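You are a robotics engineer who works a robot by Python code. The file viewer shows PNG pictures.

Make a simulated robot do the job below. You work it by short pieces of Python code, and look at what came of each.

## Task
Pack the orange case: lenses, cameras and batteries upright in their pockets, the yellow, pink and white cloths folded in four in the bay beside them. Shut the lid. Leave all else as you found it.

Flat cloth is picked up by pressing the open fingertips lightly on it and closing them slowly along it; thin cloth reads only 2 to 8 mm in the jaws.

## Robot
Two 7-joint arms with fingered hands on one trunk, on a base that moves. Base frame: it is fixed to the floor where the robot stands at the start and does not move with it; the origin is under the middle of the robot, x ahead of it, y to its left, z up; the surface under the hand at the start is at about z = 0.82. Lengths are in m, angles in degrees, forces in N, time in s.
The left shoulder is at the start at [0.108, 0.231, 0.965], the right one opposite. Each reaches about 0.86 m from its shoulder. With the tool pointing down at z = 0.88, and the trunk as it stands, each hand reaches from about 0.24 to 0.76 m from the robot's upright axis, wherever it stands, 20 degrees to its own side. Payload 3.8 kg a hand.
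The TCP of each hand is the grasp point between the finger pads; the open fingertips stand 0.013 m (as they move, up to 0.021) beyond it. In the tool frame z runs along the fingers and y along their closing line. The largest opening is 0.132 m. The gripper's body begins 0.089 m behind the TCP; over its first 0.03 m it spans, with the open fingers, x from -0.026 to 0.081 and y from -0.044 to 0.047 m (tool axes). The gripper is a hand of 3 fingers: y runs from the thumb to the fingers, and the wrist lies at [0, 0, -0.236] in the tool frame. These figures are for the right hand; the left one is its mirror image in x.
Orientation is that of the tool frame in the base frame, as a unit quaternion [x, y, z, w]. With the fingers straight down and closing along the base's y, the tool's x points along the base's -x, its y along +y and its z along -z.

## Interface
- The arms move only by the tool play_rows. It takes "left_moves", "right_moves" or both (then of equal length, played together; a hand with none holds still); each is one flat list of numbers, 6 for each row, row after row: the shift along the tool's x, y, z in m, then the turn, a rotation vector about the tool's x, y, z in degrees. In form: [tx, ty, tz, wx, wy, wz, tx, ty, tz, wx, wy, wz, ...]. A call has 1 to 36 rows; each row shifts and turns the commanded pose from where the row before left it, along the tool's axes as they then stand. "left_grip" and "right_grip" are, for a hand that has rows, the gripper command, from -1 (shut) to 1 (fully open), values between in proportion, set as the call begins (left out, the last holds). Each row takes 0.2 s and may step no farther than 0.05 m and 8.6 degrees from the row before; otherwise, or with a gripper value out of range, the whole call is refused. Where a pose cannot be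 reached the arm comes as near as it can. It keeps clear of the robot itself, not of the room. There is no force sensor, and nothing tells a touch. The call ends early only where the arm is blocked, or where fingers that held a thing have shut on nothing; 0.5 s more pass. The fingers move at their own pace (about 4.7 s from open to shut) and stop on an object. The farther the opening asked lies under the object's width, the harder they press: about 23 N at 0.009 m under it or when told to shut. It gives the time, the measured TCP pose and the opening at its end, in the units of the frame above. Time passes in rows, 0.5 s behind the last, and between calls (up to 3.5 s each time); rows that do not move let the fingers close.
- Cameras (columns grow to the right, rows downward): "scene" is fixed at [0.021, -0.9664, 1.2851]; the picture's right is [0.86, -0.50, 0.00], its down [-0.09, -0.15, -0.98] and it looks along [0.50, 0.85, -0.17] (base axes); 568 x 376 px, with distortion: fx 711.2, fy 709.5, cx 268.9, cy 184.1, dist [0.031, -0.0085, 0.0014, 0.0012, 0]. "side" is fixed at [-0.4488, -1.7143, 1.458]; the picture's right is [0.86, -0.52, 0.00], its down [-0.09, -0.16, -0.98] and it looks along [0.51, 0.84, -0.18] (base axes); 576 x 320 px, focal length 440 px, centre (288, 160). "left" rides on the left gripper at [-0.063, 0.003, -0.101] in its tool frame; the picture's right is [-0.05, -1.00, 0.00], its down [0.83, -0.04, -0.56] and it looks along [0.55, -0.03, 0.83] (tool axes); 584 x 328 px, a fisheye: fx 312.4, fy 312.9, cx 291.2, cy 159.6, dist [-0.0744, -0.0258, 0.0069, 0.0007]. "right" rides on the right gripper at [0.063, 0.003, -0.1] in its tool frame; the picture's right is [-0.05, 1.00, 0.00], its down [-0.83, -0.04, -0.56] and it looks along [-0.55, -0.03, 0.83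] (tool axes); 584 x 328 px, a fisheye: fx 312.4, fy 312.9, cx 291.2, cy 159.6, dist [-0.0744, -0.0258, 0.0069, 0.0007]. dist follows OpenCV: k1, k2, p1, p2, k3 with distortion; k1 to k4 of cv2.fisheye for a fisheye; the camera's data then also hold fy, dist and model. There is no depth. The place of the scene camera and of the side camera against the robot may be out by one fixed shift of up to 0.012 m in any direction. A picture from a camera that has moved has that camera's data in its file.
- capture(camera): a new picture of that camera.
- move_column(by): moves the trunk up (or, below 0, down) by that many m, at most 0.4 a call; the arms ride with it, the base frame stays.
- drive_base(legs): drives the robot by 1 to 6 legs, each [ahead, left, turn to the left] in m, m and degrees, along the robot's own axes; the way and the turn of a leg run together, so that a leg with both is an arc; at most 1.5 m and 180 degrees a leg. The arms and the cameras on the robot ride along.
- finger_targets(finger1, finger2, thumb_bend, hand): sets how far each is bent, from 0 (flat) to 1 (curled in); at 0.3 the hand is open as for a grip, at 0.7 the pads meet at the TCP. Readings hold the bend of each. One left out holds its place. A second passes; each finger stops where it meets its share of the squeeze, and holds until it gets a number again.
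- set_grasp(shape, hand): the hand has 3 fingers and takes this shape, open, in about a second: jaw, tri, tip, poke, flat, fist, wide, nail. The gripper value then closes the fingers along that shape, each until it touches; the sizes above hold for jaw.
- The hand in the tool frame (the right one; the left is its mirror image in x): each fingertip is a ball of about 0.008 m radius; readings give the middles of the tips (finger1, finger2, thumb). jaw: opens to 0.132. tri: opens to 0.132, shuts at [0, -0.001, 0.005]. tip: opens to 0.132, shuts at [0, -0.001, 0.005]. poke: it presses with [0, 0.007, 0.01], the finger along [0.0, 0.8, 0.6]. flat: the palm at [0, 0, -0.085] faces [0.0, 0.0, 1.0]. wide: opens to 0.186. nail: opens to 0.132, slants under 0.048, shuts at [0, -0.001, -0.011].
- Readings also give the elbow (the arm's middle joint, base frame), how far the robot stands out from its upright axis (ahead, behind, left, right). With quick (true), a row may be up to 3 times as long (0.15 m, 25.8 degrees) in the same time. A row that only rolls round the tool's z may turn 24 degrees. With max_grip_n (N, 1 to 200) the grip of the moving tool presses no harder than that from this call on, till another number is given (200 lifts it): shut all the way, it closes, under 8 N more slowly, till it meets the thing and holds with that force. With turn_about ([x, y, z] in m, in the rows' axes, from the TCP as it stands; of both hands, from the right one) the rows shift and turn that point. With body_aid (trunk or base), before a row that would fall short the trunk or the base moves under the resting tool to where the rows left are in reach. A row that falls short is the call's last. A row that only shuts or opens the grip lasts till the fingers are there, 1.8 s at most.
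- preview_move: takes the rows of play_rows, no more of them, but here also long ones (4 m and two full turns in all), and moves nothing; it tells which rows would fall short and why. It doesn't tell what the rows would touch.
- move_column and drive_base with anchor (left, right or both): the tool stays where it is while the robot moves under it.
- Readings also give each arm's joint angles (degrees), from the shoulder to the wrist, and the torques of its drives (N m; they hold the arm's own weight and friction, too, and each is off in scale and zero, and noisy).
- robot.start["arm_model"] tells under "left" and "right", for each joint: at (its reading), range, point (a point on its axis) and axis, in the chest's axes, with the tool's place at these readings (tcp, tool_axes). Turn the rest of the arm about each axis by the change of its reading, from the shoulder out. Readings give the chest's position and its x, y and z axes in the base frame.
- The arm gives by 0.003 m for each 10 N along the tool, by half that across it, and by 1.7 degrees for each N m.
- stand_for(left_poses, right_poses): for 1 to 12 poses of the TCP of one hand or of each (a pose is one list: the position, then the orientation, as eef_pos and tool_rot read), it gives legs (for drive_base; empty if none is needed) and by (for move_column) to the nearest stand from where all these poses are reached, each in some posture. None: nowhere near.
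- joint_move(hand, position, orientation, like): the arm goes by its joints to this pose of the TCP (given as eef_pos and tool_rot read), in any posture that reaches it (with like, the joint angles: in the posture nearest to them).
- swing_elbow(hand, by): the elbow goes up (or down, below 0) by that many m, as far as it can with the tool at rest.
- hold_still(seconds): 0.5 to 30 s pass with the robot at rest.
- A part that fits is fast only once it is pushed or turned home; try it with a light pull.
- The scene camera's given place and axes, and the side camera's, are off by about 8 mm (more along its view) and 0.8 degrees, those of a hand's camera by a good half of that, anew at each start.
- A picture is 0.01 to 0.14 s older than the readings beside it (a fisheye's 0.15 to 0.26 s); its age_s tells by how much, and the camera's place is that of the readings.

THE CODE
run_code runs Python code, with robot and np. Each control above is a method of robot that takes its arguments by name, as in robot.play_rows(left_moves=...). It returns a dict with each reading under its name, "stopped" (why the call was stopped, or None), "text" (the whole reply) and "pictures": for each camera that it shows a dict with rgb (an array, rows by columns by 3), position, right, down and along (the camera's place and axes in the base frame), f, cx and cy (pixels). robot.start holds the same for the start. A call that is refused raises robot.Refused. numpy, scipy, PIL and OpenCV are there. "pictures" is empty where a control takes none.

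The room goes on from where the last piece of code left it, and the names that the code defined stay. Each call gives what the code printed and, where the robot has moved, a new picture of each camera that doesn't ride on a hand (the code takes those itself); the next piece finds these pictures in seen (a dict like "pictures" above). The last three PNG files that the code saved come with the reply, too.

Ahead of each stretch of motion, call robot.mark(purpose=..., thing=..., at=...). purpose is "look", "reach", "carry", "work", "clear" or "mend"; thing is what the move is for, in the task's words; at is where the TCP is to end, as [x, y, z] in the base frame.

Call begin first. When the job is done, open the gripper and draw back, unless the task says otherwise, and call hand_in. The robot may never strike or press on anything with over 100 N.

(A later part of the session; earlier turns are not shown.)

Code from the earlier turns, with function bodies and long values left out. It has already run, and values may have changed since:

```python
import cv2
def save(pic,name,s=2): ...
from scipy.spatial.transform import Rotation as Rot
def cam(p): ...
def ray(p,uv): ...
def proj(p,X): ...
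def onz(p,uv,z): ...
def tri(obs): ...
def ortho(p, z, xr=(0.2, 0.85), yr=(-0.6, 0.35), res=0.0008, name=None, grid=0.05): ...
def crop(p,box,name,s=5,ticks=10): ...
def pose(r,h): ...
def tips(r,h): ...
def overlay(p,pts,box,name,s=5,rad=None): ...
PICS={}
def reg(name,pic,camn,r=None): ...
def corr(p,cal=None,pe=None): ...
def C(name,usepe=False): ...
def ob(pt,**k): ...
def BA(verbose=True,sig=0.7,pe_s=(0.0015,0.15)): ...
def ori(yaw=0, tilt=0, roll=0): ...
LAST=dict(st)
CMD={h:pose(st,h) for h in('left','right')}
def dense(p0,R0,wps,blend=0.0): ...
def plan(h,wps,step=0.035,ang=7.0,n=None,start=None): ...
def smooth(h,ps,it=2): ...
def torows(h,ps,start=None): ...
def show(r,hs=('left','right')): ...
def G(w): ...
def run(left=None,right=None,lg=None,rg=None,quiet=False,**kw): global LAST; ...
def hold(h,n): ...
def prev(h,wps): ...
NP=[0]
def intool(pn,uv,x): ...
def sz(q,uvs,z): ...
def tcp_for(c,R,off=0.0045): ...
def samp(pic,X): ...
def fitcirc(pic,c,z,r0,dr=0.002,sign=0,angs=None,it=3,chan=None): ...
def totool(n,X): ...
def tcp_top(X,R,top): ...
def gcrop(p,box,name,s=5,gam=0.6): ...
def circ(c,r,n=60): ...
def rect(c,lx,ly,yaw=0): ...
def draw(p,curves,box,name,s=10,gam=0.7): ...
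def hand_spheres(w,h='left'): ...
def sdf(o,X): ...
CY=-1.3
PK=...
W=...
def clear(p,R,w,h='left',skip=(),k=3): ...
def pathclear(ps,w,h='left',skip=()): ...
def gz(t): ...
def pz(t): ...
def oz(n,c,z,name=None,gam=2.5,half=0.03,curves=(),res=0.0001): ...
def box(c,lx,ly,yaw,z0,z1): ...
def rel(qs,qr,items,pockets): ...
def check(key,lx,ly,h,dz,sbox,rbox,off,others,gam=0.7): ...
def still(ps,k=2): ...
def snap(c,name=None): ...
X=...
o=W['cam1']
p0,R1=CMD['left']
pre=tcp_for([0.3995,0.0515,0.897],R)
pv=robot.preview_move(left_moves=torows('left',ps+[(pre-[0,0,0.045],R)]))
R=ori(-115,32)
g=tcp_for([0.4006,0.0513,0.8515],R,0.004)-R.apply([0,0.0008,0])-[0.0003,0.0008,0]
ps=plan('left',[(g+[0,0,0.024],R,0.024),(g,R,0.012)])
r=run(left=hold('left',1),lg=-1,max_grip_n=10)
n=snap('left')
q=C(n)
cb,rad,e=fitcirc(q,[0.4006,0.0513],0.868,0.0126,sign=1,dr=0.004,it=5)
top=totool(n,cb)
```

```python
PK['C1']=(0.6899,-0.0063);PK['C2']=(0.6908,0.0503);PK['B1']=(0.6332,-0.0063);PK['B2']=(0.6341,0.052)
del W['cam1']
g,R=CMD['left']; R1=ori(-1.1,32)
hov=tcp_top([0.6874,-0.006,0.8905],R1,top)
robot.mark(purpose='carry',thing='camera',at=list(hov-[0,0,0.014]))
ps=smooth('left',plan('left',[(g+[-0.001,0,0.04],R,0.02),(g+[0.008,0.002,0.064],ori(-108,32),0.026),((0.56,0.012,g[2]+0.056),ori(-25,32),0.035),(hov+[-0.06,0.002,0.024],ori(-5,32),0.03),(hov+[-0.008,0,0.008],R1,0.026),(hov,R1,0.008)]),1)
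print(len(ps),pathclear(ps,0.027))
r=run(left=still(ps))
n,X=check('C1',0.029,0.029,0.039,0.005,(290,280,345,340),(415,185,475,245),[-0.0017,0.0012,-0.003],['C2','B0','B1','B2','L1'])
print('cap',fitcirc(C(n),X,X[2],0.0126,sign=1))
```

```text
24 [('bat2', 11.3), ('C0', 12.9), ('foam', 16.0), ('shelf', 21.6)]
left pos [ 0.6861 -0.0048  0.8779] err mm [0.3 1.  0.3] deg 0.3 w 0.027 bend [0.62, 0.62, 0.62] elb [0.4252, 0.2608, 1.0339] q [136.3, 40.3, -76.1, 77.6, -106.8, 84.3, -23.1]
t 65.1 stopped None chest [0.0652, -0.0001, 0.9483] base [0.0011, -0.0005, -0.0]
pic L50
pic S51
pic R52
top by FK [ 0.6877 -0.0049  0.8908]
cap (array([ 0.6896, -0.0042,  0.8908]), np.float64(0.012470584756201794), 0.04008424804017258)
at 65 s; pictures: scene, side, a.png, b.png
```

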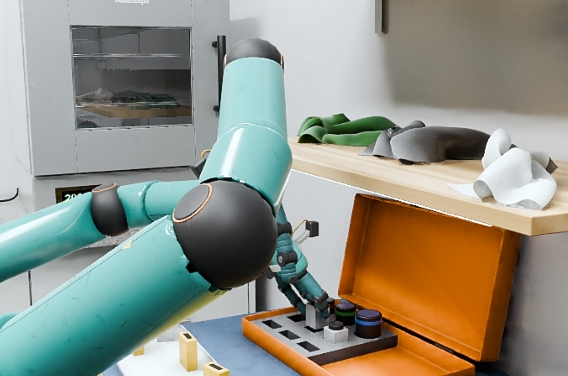

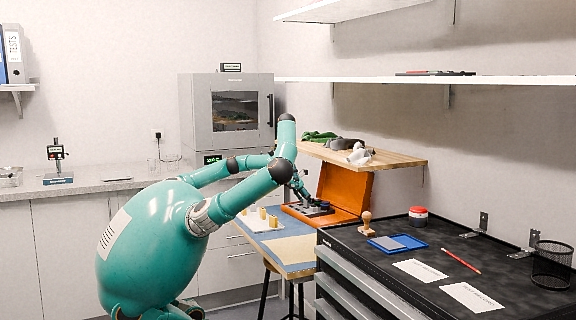

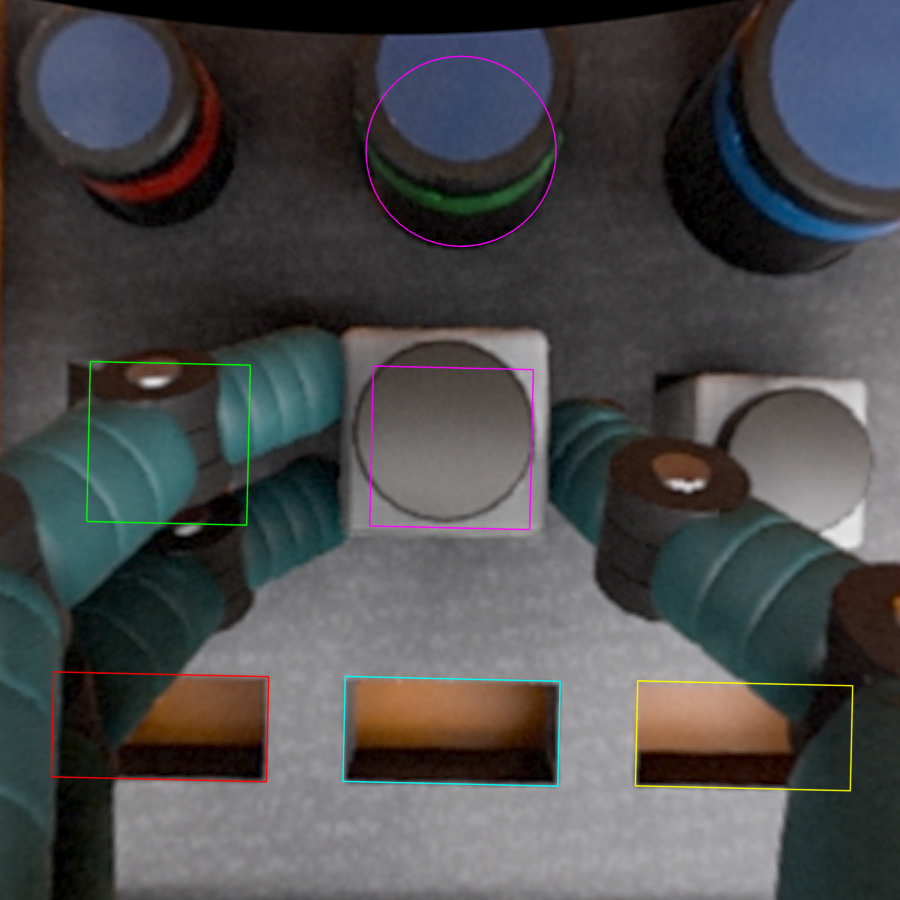

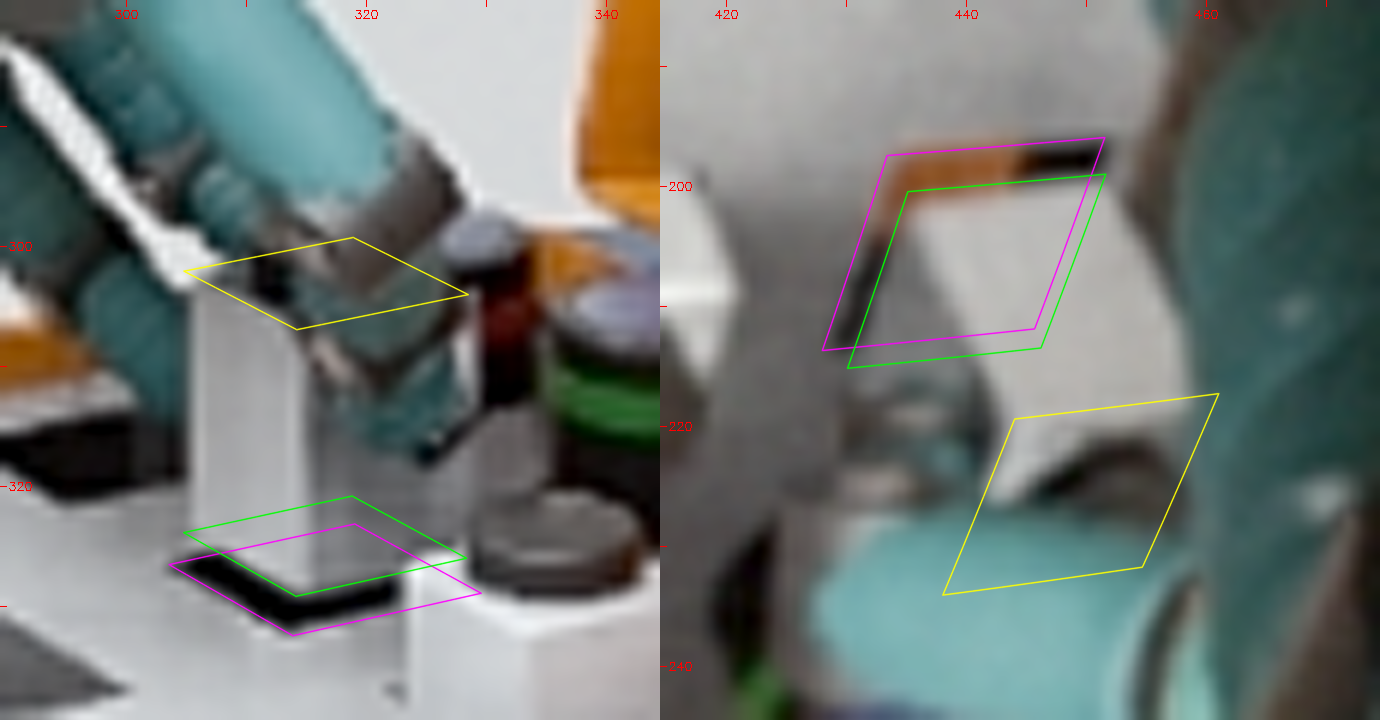

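```python
PK['C1']=(0.6899,-0.0048);PK['C2']=(0.691,0.0532)
p0,R1=CMD['left']
d=np.array([-0.0016,0.001,0])
r=run(left=still(plan('left',[(p0+d+[0,0,-0.002],R1,0.004)]),1)+plan('left',[(p0+d+[0,0,-0.0165],R1,0.004)],start=(p0+d+[0,0,-0.002],R1)))
n,X=check('C1',0.029,0.029,0.039,-0.0105,(290,280,345,340),(415,185,475,245),[-0.0017,0.0015,-0.003],['C2','B0','B1','B2','L1'])
print('cap',fitcirc(C(n),X,X[2],0.0126,sign=1,dr=0.003))
```

```text
left pos [ 0.685  -0.0033  0.8618] err mm [0.8 1.5 0.7] deg 0.2 w 0.027 bend [0.62, 0.62, 0.62] elb [0.427, 0.2652, 1.0269] q [134.8, 40.8, -76.6, 79.4, -108.0, 83.3, -21.6]
t 66.6 stopped None chest [0.0652, -0.0001, 0.9483] base [0.0011, -0.0005, -0.0]
pic L53
pic S54
pic R55
top by FK [ 0.6866 -0.0034  0.8747]
cap (array([ 0.6884, -0.003 ,  0.8747]), np.float64(0.012483778387333284), 0.0592545477633488)
at 67 s; pictures: scene, side, a.png, b.png
```

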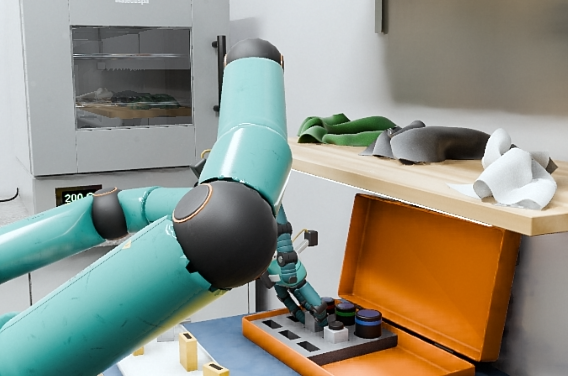

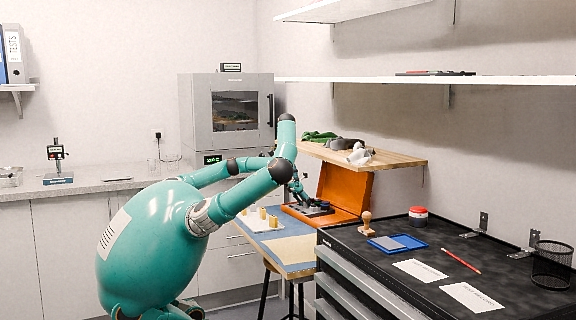

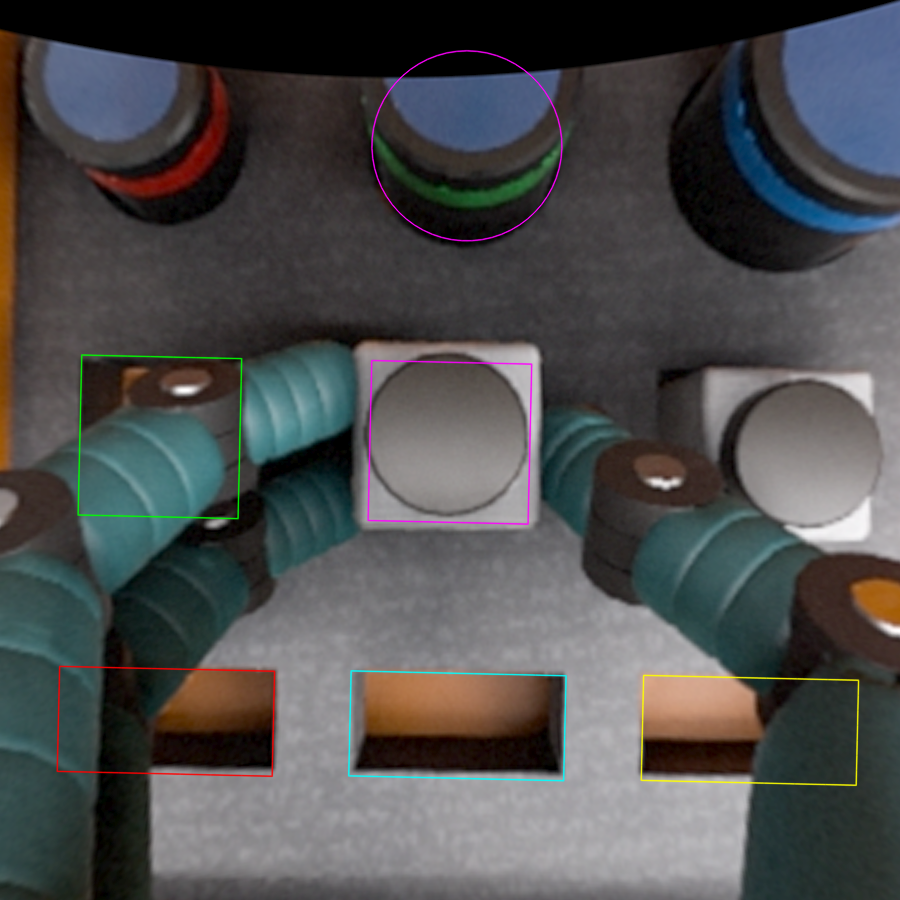

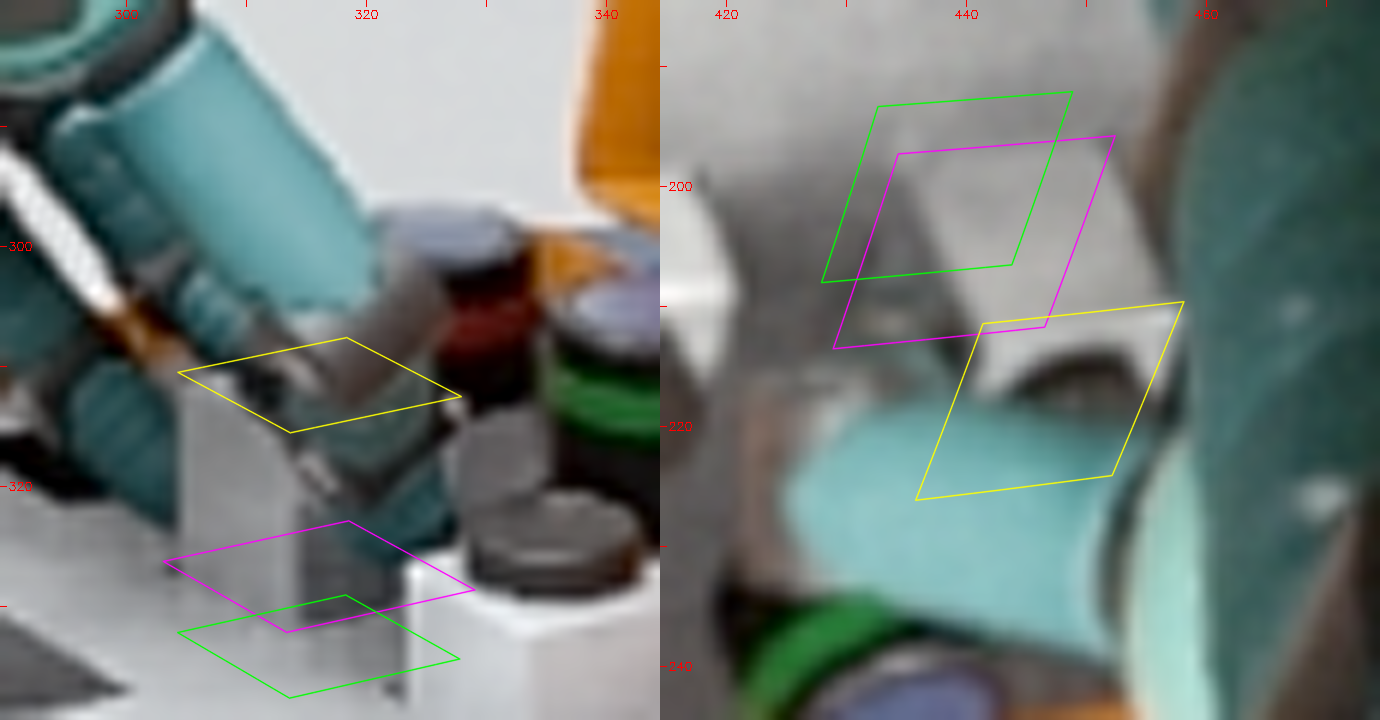

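```python
W['C1']=dict(c=PK['C1'],s=(0.029,0.029),yaw=CY,z=(0.823,0.868))
p0,R1=CMD['left']
robot.mark(purpose='clear',thing='camera',at=list(p0+[-0.02,0,0.035]))
r=run(left=still(plan('left',[(p0+[0,0,0.001],R1)]),1),lg=G(0.036),quiet=True); print(r['left_grip_width'])
R=ori(-113,39); pre=tcp_for([0.4705,0.141,0.897],R)
ps=smooth('left',plan('left',[(p0+[-0.006,0,0.022],R1,0.02),(p0+[-0.04,0.008,0.045],ori(-8,33),0.03),((0.57,0.07,0.92),ori(-58,36),0.04),((0.485,0.132,0.912),ori(-106,39),0.04),(pre,R,0.025)]),1)
print(len(ps),pathclear(ps,0.038,skip=['C1']))
pv=robot.preview_move(left_moves=torows('left',ps+[(pre-[0,0,0.045],R),(tcp_for([*PK['C2'],0.88],ori(-91,39)),ori(-91,39)),(tcp_for([*PK['C2'],0.86],ori(-91,39)),ori(-91,39))])); print(pv['text'])
if 'every row' in pv['text']:
    robot.mark(purpose='reach',thing='camera',at=list(pre-[0,0,0.046]))
    r=run(left=ps[:3],quiet=True) if False else None
    r=run(left=still(ps))
    n=snap('left');s=snap('scene')
    save(PICS[n],'a.png',2)
    cb=fitcirc(C(n),[0.4705,0.141],0.867,0.0126,sign=1,dr=0.005,it=5);print(cb);c=cb[0]
    oz(n,c,0.861,'c.png',curves=[rect(c,0.029,0.029,-23)])
    crop(PICS[s],(280,280,400,355),'b.png',8)
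```

```text
0.0345
20 [('C0', 7.0), ('foam', 11.0), ('cam2', 20.0), ('shelf', 25.5)]
every row is in reach
left fingertips at the last pose, as now bent (base frame): [[0.716, 0.045, 0.868], [0.718, 0.063, 0.853], [0.665, 0.056, 0.861]]
left pos [0.472  0.1452 0.901 ] err mm [0.4 1.6 0.5] deg 0.1 w 0.035 bend [0.59, 0.59, 0.59] elb [0.326, 0.4761, 0.982] q [109.2, 79.4, -47.4, 100.5, -47.3, 89.5, -147.8]
t 72.6 stopped None chest [0.0648, 0.0002, 0.9495] base [0.0011, -0.0005, -0.0]
pic L56
pic S57
(array([0.4711, 0.1401, 0.867 ]), np.float64(0.012440590247337936), 0.07846039193762355)
at 73 s; pictures: scene, side, a.png, c.png, b.png
```

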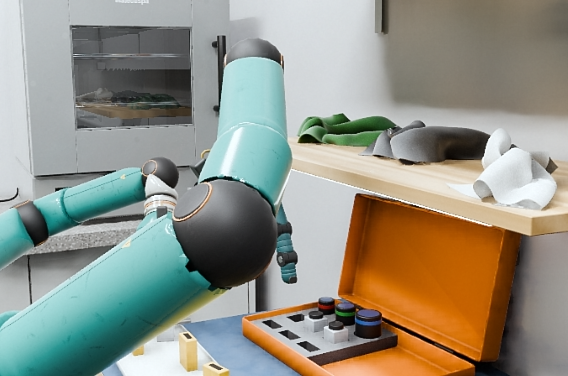

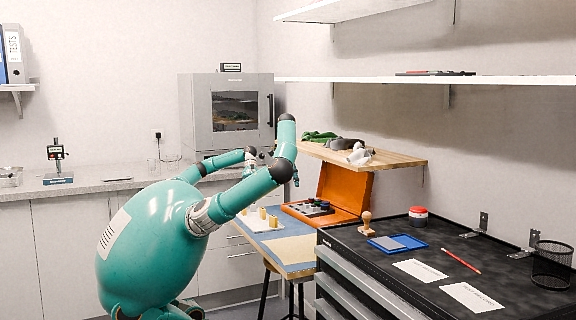

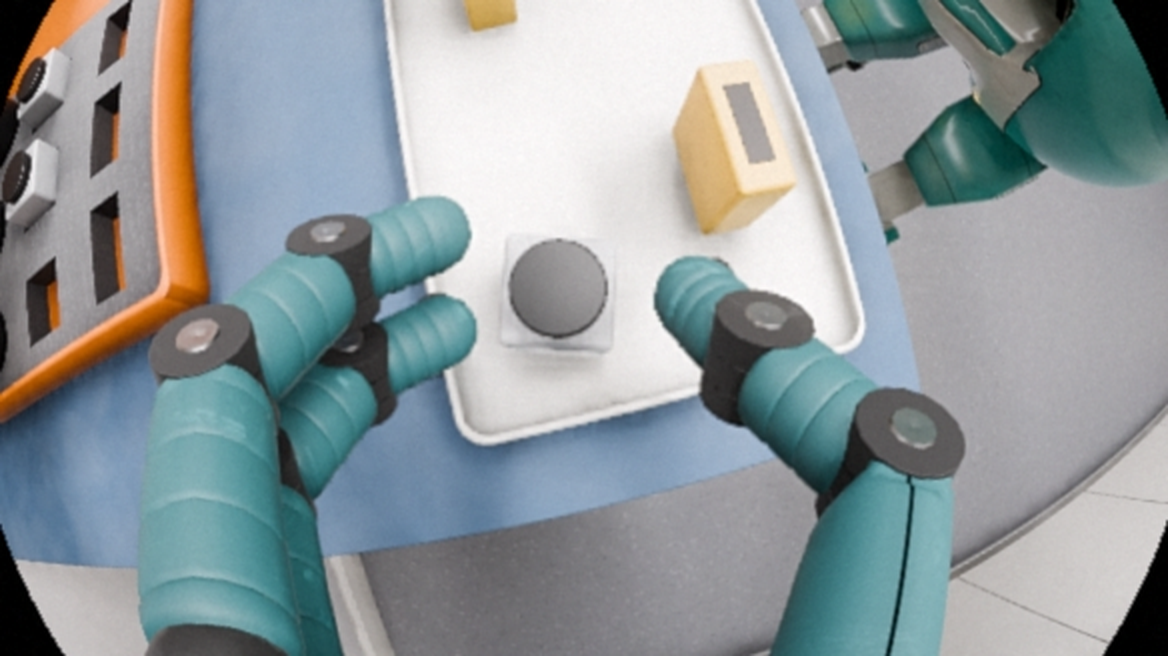

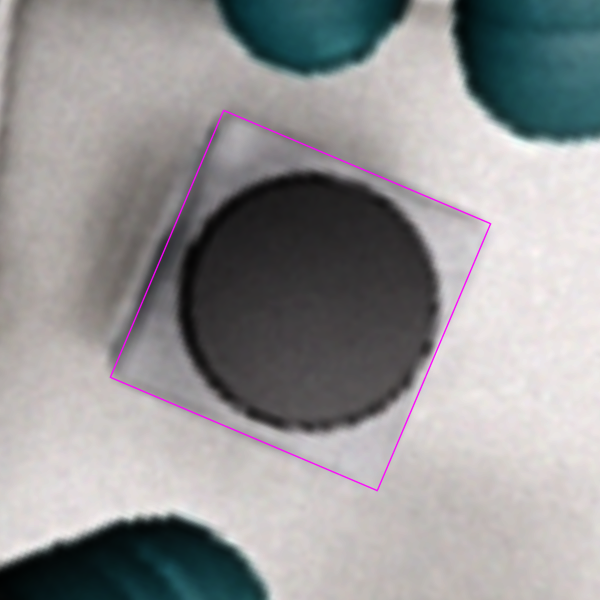

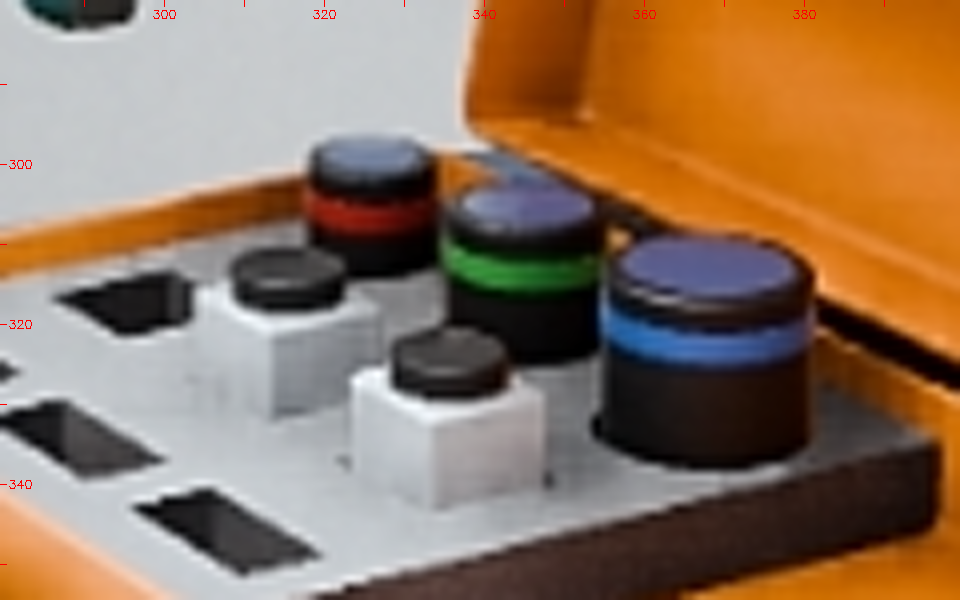

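```python
R=ori(-113,39); g=tcp_for([0.4705,0.1385,0.850],R,0.004)
ps=plan('left',[(g+[0,0,0.024],R,0.024),(g,R,0.012)])
r=run(left=ps,lg=G(0.039),quiet=True)
r=run(left=hold('left',1),lg=-1,max_grip_n=10)
n=snap('left');q=C(n)
cb,rad,e=fitcirc(q,[0.4711,0.14],0.867,0.0126,sign=1,dr=0.004,it=5); print(cb,rad,e)
top=totool(n,cb); print(top,r['left_fingertips'])
oz(n,cb,0.861,'a.png',curves=[rect(cb,0.029,0.029,-23)])
del W['cam2']
g,R=CMD['left']; R1=ori(-91.1,39)
hov=tcp_top([0.688,0.0545,0.8905],R1,top)
ps=smooth('left',plan('left',[(g+[0.003,0,0.025],R,0.0125),(g+[0.035,-0.01,0.043],ori(-110,39),0.02),((0.60,0.08,g[2]+0.044),ori(-96,39),0.03),(hov+[-0.045,0.004,0.019],ori(-92,39),0.03),(hov+[-0.008,0,0.008],R1,0.02),(hov,R1,0.008)]),1)
print(len(ps),pathclear(ps,0.027))
for p,R_x in ps: print(p.round(3),end=' ')
```

```text
left pos [0.4714 0.1421 0.8536] err mm [-0.1  1.3  0.5] deg 0.1 w 0.0257 bend [0.62, 0.62, 0.63] elb [0.3199, 0.482, 0.9691] q [105.6, 80.4, -51.1, 103.8, -49.3, 83.7, -151.0]
t 74.8 stopped None chest [0.0653, 0.0, 0.948] base [0.0011, -0.0005, -0.0]
pic L58
[0.4712 0.1406 0.867 ] 0.012491512142319592 0.04096630291455538
[-0.0096  0.0004 -0.0095] [[-0.0121, 0.022, 0.0049], [0.0123, 0.0218, 0.005], [-0.0001, -0.0203, 0.0036]]
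15 [('shelf', 9.9), ('red', 13.2), ('wallL', 13.4), ('foam', 14.7)]
[0.472 0.141 0.861] [0.473 0.141 0.87 ] [0.478 0.14  0.878] [0.49  0.136 0.887] [0.508 0.129 0.894] [0.53  0.118 0.896] [0.553 0.105 0.897] [0.577 0.093 0.897] [0.599 0.081 0.897] [0.621 0.07  0.897] [0.642 0.062 0.895] [0.661 0.058 0.891] [0.676 0.056 0.885] [0.684 0.056 0.881] [0.688 0.056 0.877]
at 75 s; pictures: scene, side, a.png
```

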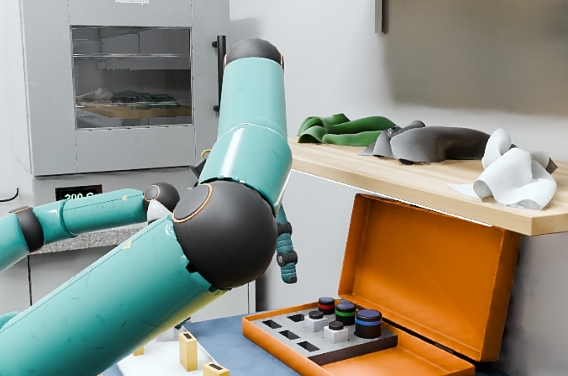

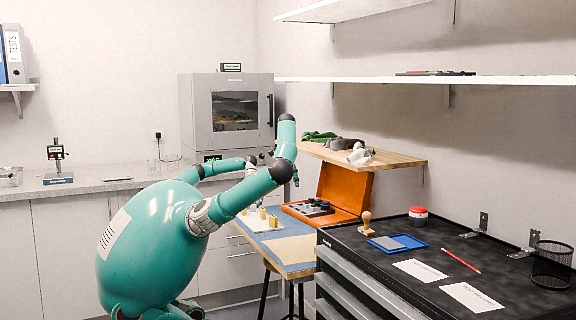

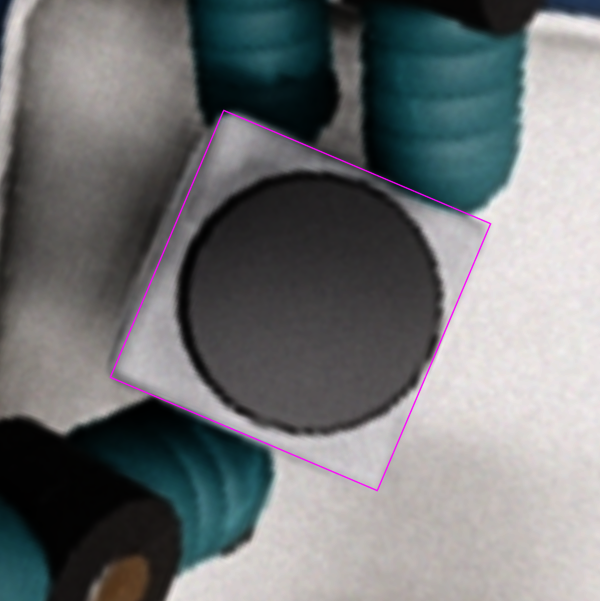

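```python
ps=smooth('left',plan('left',[(g+[0.003,0,0.025],R,0.0125),(g+[0.035,-0.01,0.043],ori(-110,42),0.02),((0.60,0.08,g[2]+0.044),ori(-96,46),0.03),(hov+[-0.045,0.004,0.019],ori(-92,45),0.03),(hov+[-0.008,0,0.008],ori(-91.1,40),0.02),(hov,R1,0.008)]),1)
print(len(ps),pathclear(ps,0.027))
robot.mark(purpose='carry',thing='camera',at=list(hov-[0,0,0.015]))
r=run(left=still(ps))
n,X=check('C2',0.029,0.029,0.039,0.005,(272,270,327,330),(430,180,490,240),[-0.003,0.002,-0.003],['C1','B2','B1','L2','L1'])
print('cap',fitcirc(C(n),X,X[2],0.0126,sign=1,dr=0.003))
```

```text
15 [('red', 13.2), ('wallL', 13.4), ('foam', 14.7), ('wallF', 22.0)]
left pos [0.688  0.0578 0.8777] err mm [0.4 1.8 0.6] deg 0.2 w 0.0255 bend [0.62, 0.62, 0.63] elb [0.4241, 0.318, 0.9851] q [124.0, 47.9, -59.7, 49.2, -63.7, 86.0, -149.0]
t 78.3 stopped None chest [0.0653, 0.0001, 0.9478] base [0.0011, -0.0005, -0.0]
pic L59
pic S60
pic R61
top by FK [0.6884 0.0563 0.8911]
cap (array([0.6888, 0.0564, 0.8911]), np.float64(0.012503965134661536), 0.02955966591026548)
at 78 s; pictures: scene, side, a.png, b.png
```

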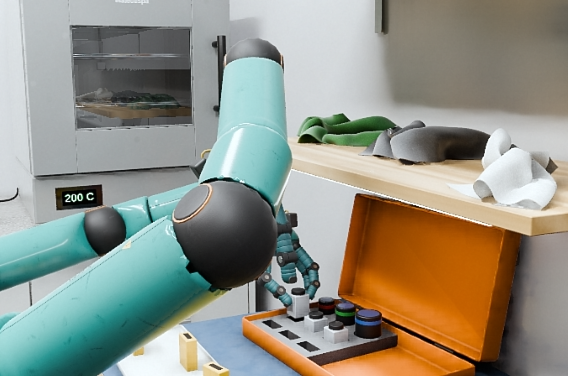

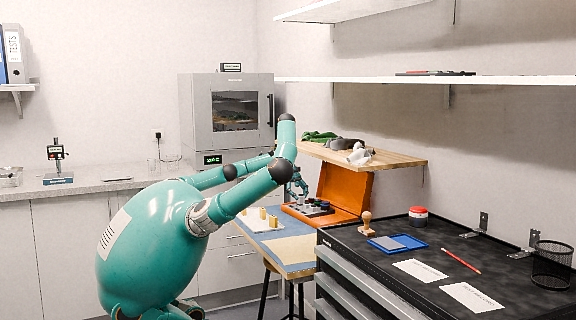

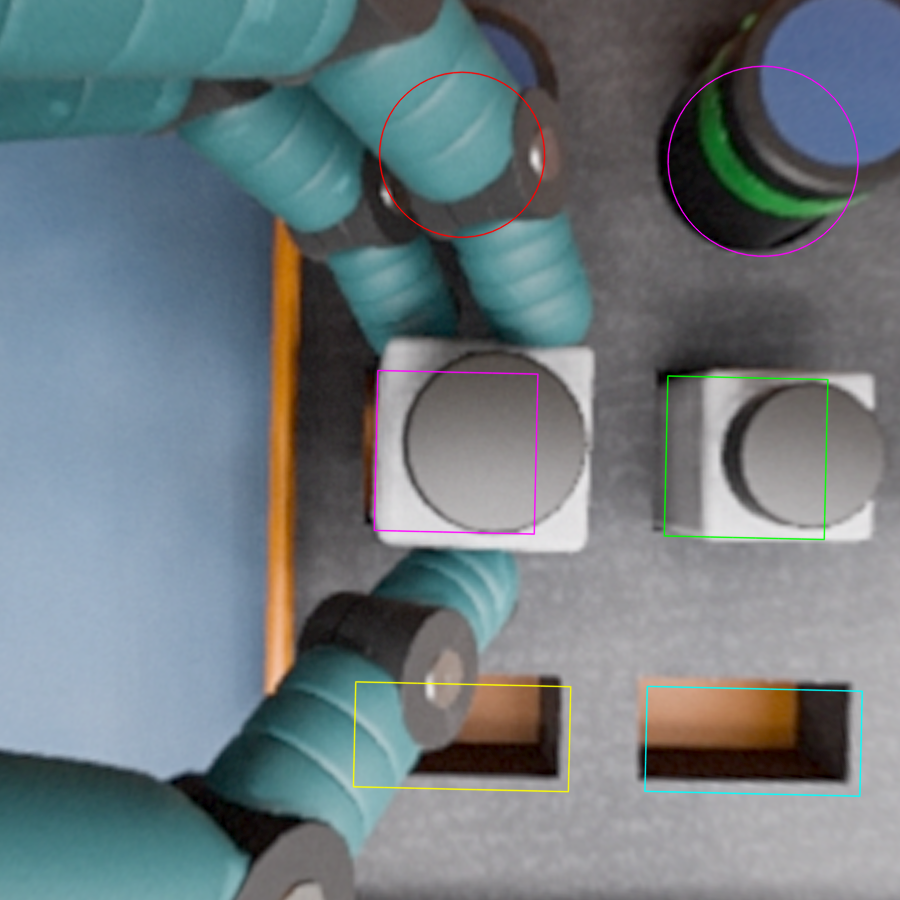

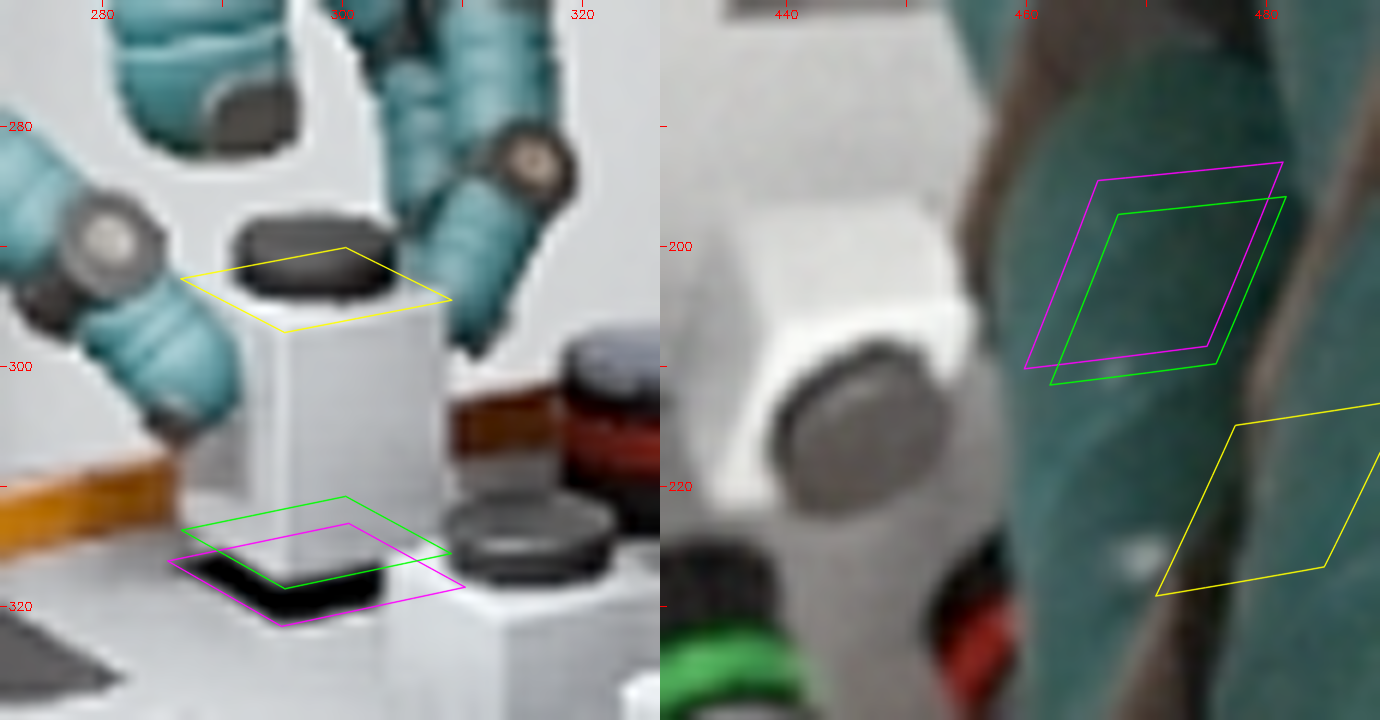

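```python
p0,R1=CMD['left']
d=np.array([0.0006,0.0005,0])
r=run(left=plan('left',[(p0+d+[0,0,-0.003],R1,0.004),(p0+d+[0,0,-0.0155],R1,0.0042)]))
n,X=check('C2',0.029,0.029,0.039,-0.009,(272,270,327,330),(430,180,490,240),[-0.0015,0.0042,-0.003],['C1','B2','B1','L2','L1'])
print('cap',fitcirc(C(n),X,X[2],0.0126,sign=1,dr=0.003))
W['C2']=dict(c=PK['C2'],s=(0.029,0.029),yaw=CY,z=(0.823,0.868))
# battery grips
for t in (35,42):
    zt=0.868-0.012*np.sin(np.radians(t))
    for k in ('B0','B1','B2'):
        W2={kk:dict(c=PK[kk],s=(0.018,0.04),yaw=CY,z=(0.823,0.873)) for kk in ('B0','B1','B2') if kk<k}; W.update(W2)
        R=ori(-91.1,t); print(t,k,clear(tcp_for([*PK[k],zt+0.003],R),R,0.024,k=3),clear(tcp_for([*PK[k],zt+0.028],R),R,0.018,k=2))
        for kk in W2: del W[kk]
```

```text
left pos [0.6889 0.0584 0.8619] err mm [0.7 1.9 0.3] deg 0.2 w 0.0255 bend [0.62, 0.62, 0.63] elb [0.424, 0.3211, 0.976] q [122.3, 48.1, -59.7, 50.3, -64.0, 84.6, -149.5]
t 79.4 stopped None chest [0.0654, 0.0, 0.9478] base [0.0011, -0.0005, -0.0]
pic L62
pic S63
pic R64
top by FK [0.6893 0.0569 0.8753]
cap (array([0.6898, 0.0569, 0.8753]), np.float64(0.01249129793455961), 0.04000115764897421)
35 B0 [('C0', -1.1), ('foam', 5.8), ('wallF', 13.7)] [('shelf', 1.9), ('C0', 18.6)]
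35 B1 [('C1', -1.0), ('foam', 5.8), ('wallF', 13.3)] [('shelf', 1.9), ('C1', 18.6)]
35 B2 [('C2', -0.7), ('foam', 5.8), ('wallL', 9.7)] [('shelf', 1.9), ('C2', 18.8)]
42 B0 [('C0', -2.1), ('foam', 3.6), ('C1', 9.2)] [('C0', 16.1), ('shelf', 21.3)]
42 B1 [('C1', -1.9), ('foam', 3.6), ('C2', 8.9)] [('C1', 16.1), ('shelf', 21.3)]
42 B2 [('C2', -1.6), ('foam', 3.6), ('wallL', 7.0)] [('C2', 16.3), ('shelf', 22.0)]
at 79 s; pictures: scene, side, a.png, b.png
```

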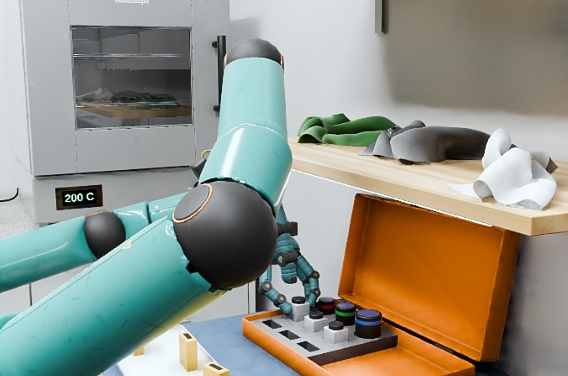

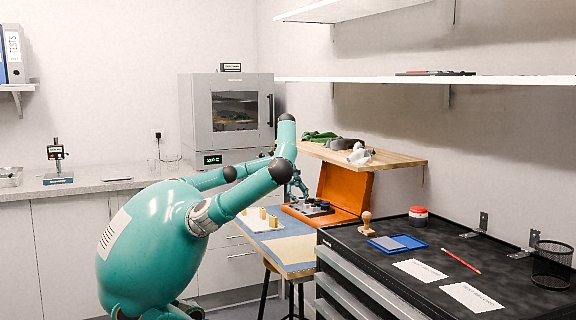

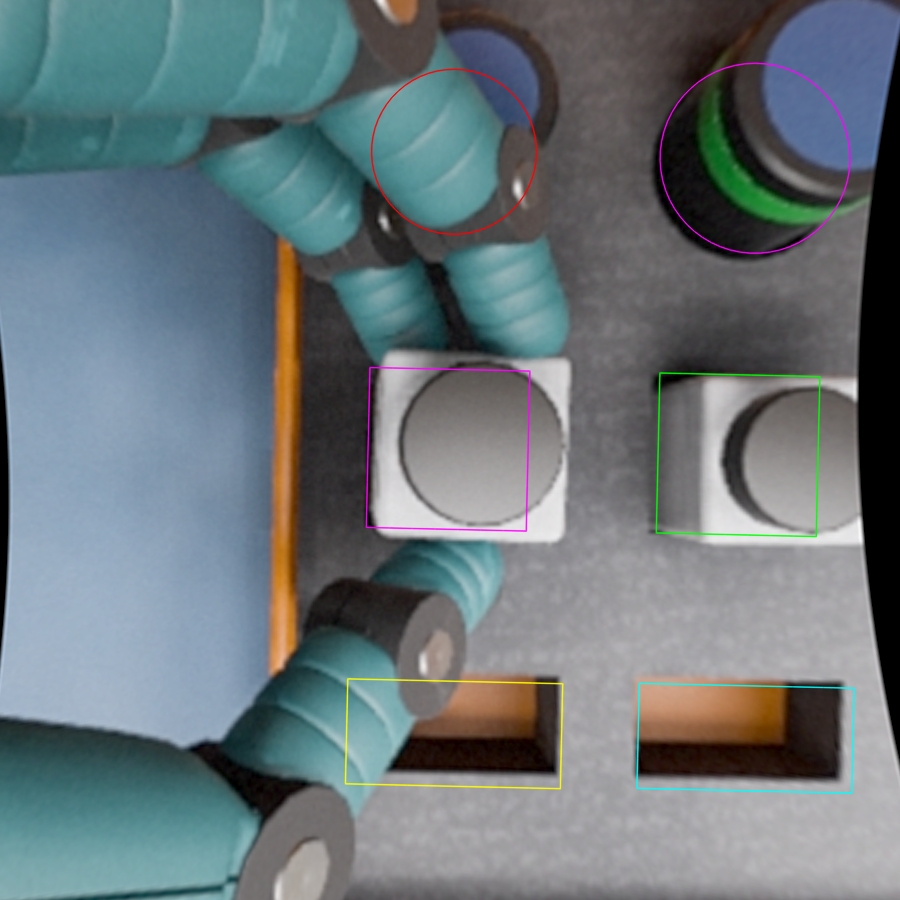

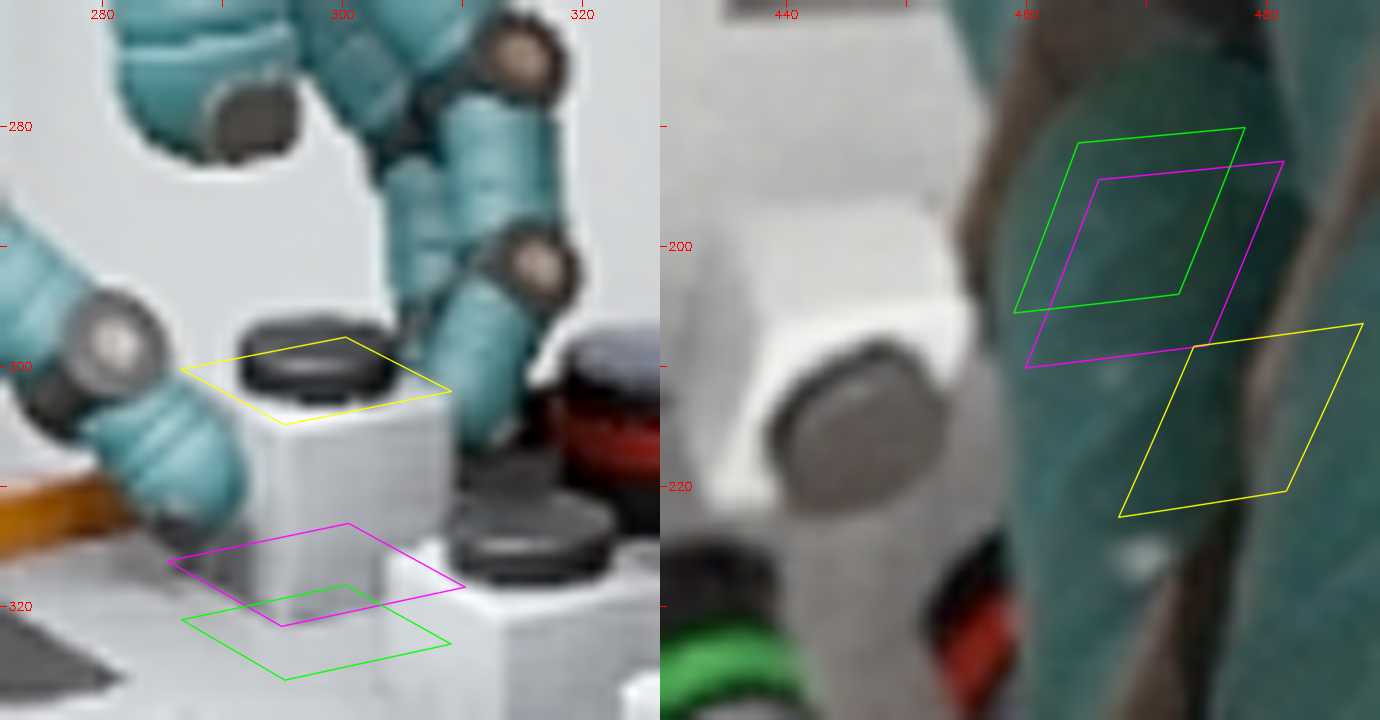

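```python
def handgap(pl,Rl,wl,pr,Rr,wr):
    a=hand_spheres(wl,'left');b=hand_spheres(wr,'right')
    A=pl+Rl.apply(a[:,:3]);B=pr+Rr.apply(b[:,:3])
    return float((np.linalg.norm(A[:,None]-B[None],axis=2)-a[:,3][:,None]-b[:,3][None]).min())
p0,R1=CMD['left']
robot.mark(purpose='clear',thing='camera',at=list(p0+[-0.02,0,0.035]))
r=run(left=still(plan('left',[(p0+[0,0,-0.001],R1)]),1),lg=G(0.036),quiet=True); print(r['left_grip_width'])
R=ori(-81,43); pre=tcp_for([0.4403,-0.116,0.895],R)
ps=smooth('left',plan('left',[(p0+[-0.001,0.004,0.02],ori(-91,41),0.02),(p0+[-0.03,0.004,0.036],ori(-91,45),0.03),((0.56,-0.02,0.905),ori(-86,45),0.04),((0.455,-0.10,0.905),R,0.04),(pre,R,0.025)]),1)
print(len(ps),pathclear(ps,0.036,skip=['C2']),min(handgap(p,R_x,0.036,*CMD['right'],0.132) for p,R_x in ps))
pv=robot.preview_move(left_moves=torows('left',ps+[(pre-[0,0,0.035],R)])); print(pv['text'])
if 'every row' in pv['text']:
    robot.mark(purpose='reach',thing='battery',at=list(pre-[0,0,0.035]))
    r=run(left=still(ps))
    n=snap('left');s=snap('scene')
    save(PICS[n],'a.png',2)
    c=np.array([0.4403,-0.116,0.872])
    oz(n,c,0.872,'c.png',gam=1.5,curves=[rect(c,0.018,0.04,9)])
    crop(PICS[s],(270,280,400,355),'b.png',8)
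```

```text
0.032
13 [('wallL', 7.5), ('foam', 8.6), ('red', 9.9), ('bat1', 14.3)] 0.021200420616041923
every row is in reach
left fingertips at the last pose, as now bent (base frame): [[0.468, -0.119, 0.868], [0.465, -0.102, 0.852], [0.416, -0.119, 0.86]]
left pos [ 0.4403 -0.1113  0.8986] err mm [0.5 1.7 0.3] deg 0.3 w 0.0365 bend [0.59, 0.59, 0.59] elb [0.4101, 0.3429, 1.0212] q [129.9, 54.1, -65.6, 117.6, -85.1, 56.4, -73.3]
t 83.5 stopped None chest [0.065, 0.0003, 0.9491] base [0.0011, -0.0005, -0.0]
pic L65
pic S66
at 83 s; pictures: scene, side, a.png, c.png, b.png
```

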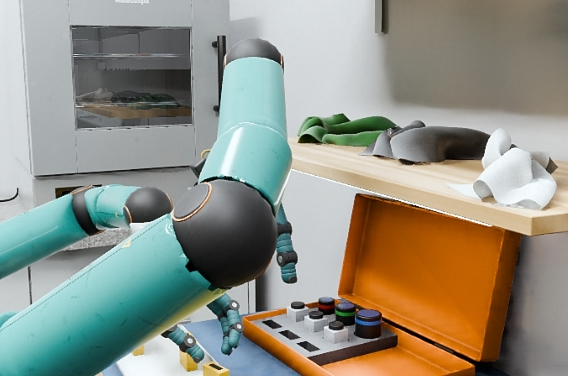

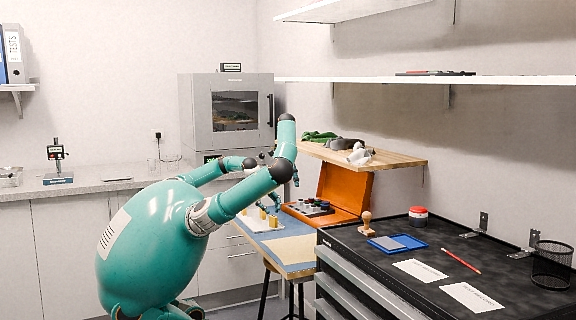

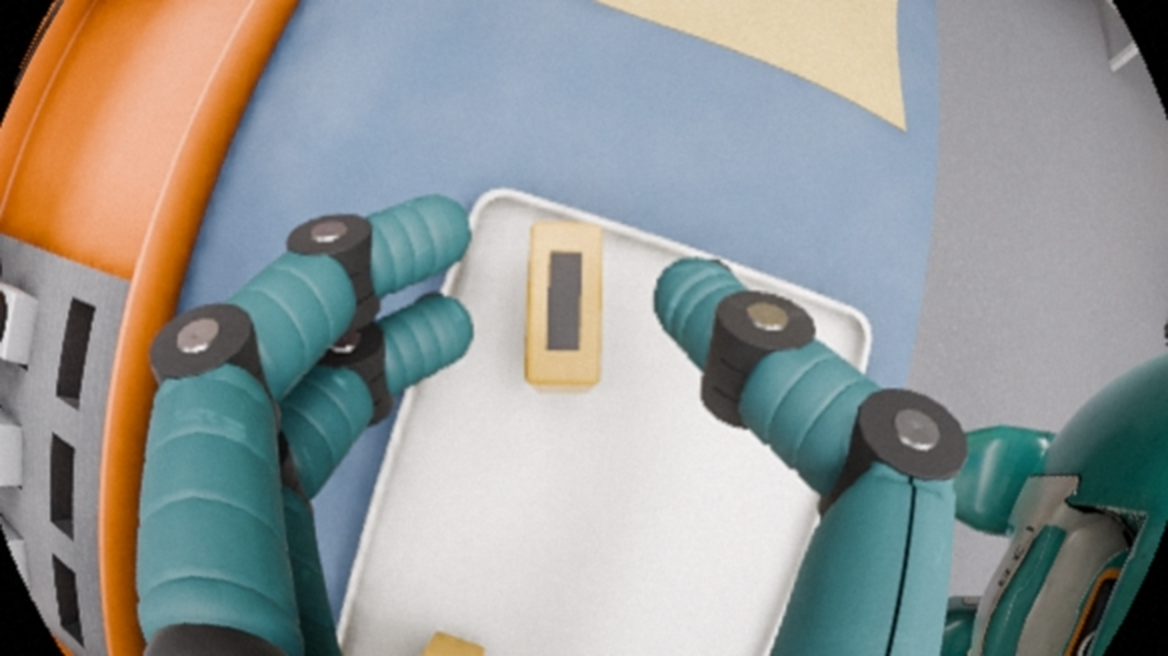

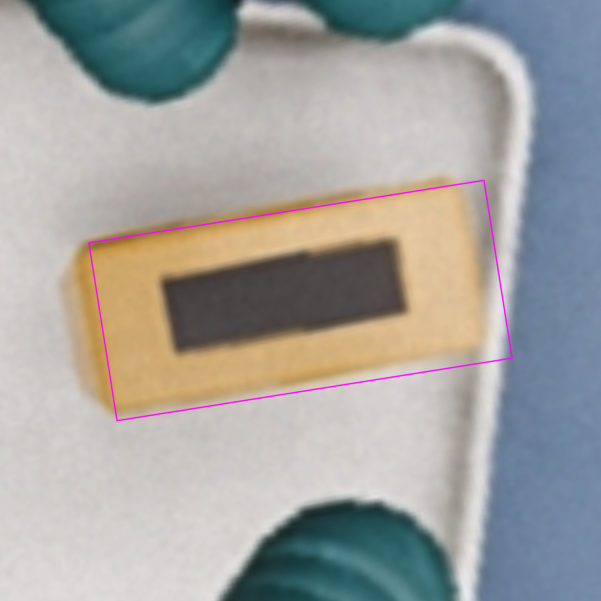

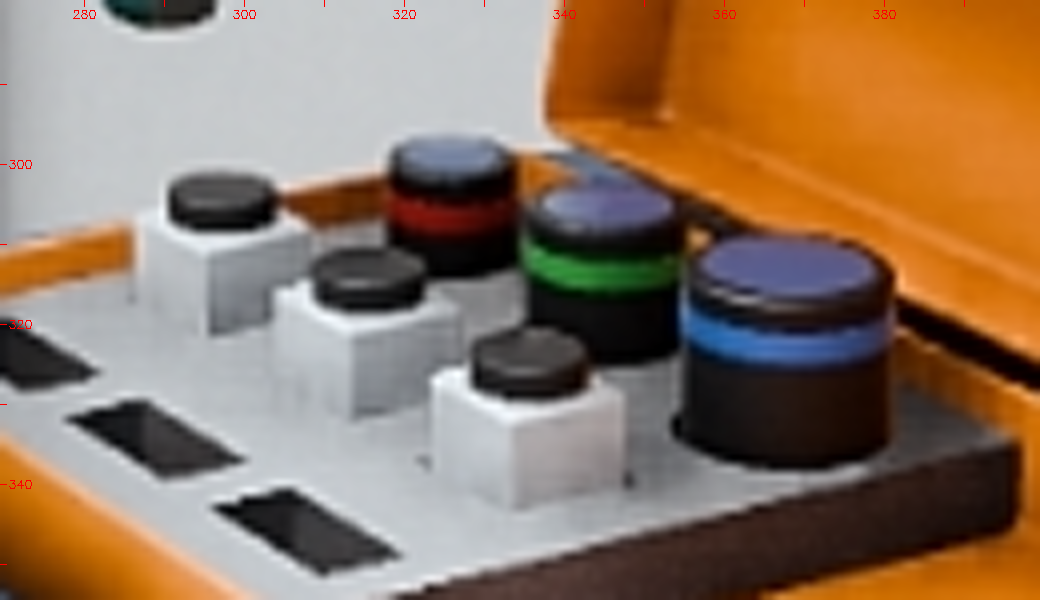

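```python
def label(n,c,z):
    res=0.0001;half=0.03
    im=oz(n,c,z,gam=1).astype(float)
    v=im[...,0]; ref=np.percentile(v[200:400,200:400],85); lo=np.percentile(v[200:400,200:400],10)
    m=(v<(ref+lo)/2).astype(np.uint8)
    k,lab,stt,cen=cv2.connectedComponentsWithStats(m)
    best=min([i for i in range(1,k) if 10000<stt[i,4]<26000],key=lambda i:np.hypot(*(cen[i]-300)))
    yy,xx=np.nonzero(lab==best); P=np.c_[c[0]+half-yy*res,c[1]+half-xx*res]
    mu=P.mean(0); ev,V=np.linalg.eigh(np.cov((P-mu).T)); d=V[:,0]*np.sign(V[0,0])
    return np.r_[mu,z],float(np.degrees(np.arctan2(d[1],d[0]))),np.sqrt(12*ev).round(4)
c,yw,sz_=label('L65',c,0.872);print(c,yw,sz_)
def grip_bat(c,yw,key):
    global top,yoff
    R=ori(yw-90,43); g=tcp_for([c[0]-0.0003,c[1]-0.0015,0.859],R,0.004)
    ps=plan('left',[(g+[0,0,0.018],R,0.02),(g,R,0.01)])
    r=run(left=ps,lg=G(0.028),quiet=True)
    r=run(left=hold('left',1),lg=-1,max_grip_n=10)
    n=snap('left')
    cb,y2,s2=label(n,c,0.872); print(cb,y2,s2,r['left_fingertips'])
    top=totool(n,cb); yoff=y2-yw; del W[key]
    return cb,y2
cb,y2=grip_bat(c,yw,'bat1')
def carry_bat(key,tgt,lift=0.046):
    g,R=CMD['left']; R1=ori(-91.1-yoff,43)
    hov=tcp_top([*tgt,0.872+0.0235],R1,top)
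    robot.mark(purpose='carry',thing='battery',at=list(hov-[0,0,0.018]))
    mid=np.array([0.575,g[1]+(hov[1]-g[1])*0.85,g[2]+0.044])
    ps=smooth('left',plan('left',[(g+[0.002,0,0.027],R,0.0135),(g+[0.03,(hov[1]-g[1])*0.15,lift],R,0.02),(mid,R1*Rot.from_euler('y',0,degrees=True),0.03),(hov+[-0.018,0,0.017],R1,0.025),(hov+[-0.002,0,0.007],R1,0.02),(hov,R1,0.008)]),1)
    print(len(ps),pathclear(ps,0.018),min(handgap(p,R_x,0.018,*CMD['right'],0.132) for p,R_x in ps),[p[[0,2]].round(3).tolist() for p,_ in ps[-6:]])
    return ps
ps=carry_bat('B0',(0.6312,-0.0628))
```

```text
[ 0.4408 -0.1143  0.872 ] 9.851863283795135 [0.0077 0.0235]
left pos [ 0.4403 -0.1115  0.8619] err mm [ 0.3  1.7 -0. ] deg 0.2 w 0.0145 bend [0.65, 0.66, 0.66] elb [0.412, 0.3451, 1.006] q [127.2, 54.0, -69.0, 120.0, -90.8, 53.0, -70.9]
t 85.8 stopped None chest [0.065, 0.0001, 0.9492] base [0.0011, -0.0005, -0.0]
pic L67
[ 0.4421 -0.1142  0.872 ] 8.955100419189238 [0.0077 0.0238] [[-0.0119, 0.0158, 0.0053], [0.0116, 0.0148, 0.0047], [-0.0007, -0.0151, 0.0044]]
13 [('C0', 13.1), ('shelf', 13.4), ('C1', 21.8), ('foam', 22.6)] 0.024826196802899783 [[0.549, 0.906], [0.573, 0.906], [0.593, 0.904], [0.611, 0.9], [0.624, 0.893], [0.63, 0.885]]
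at 86 s; pictures: scene, side
```

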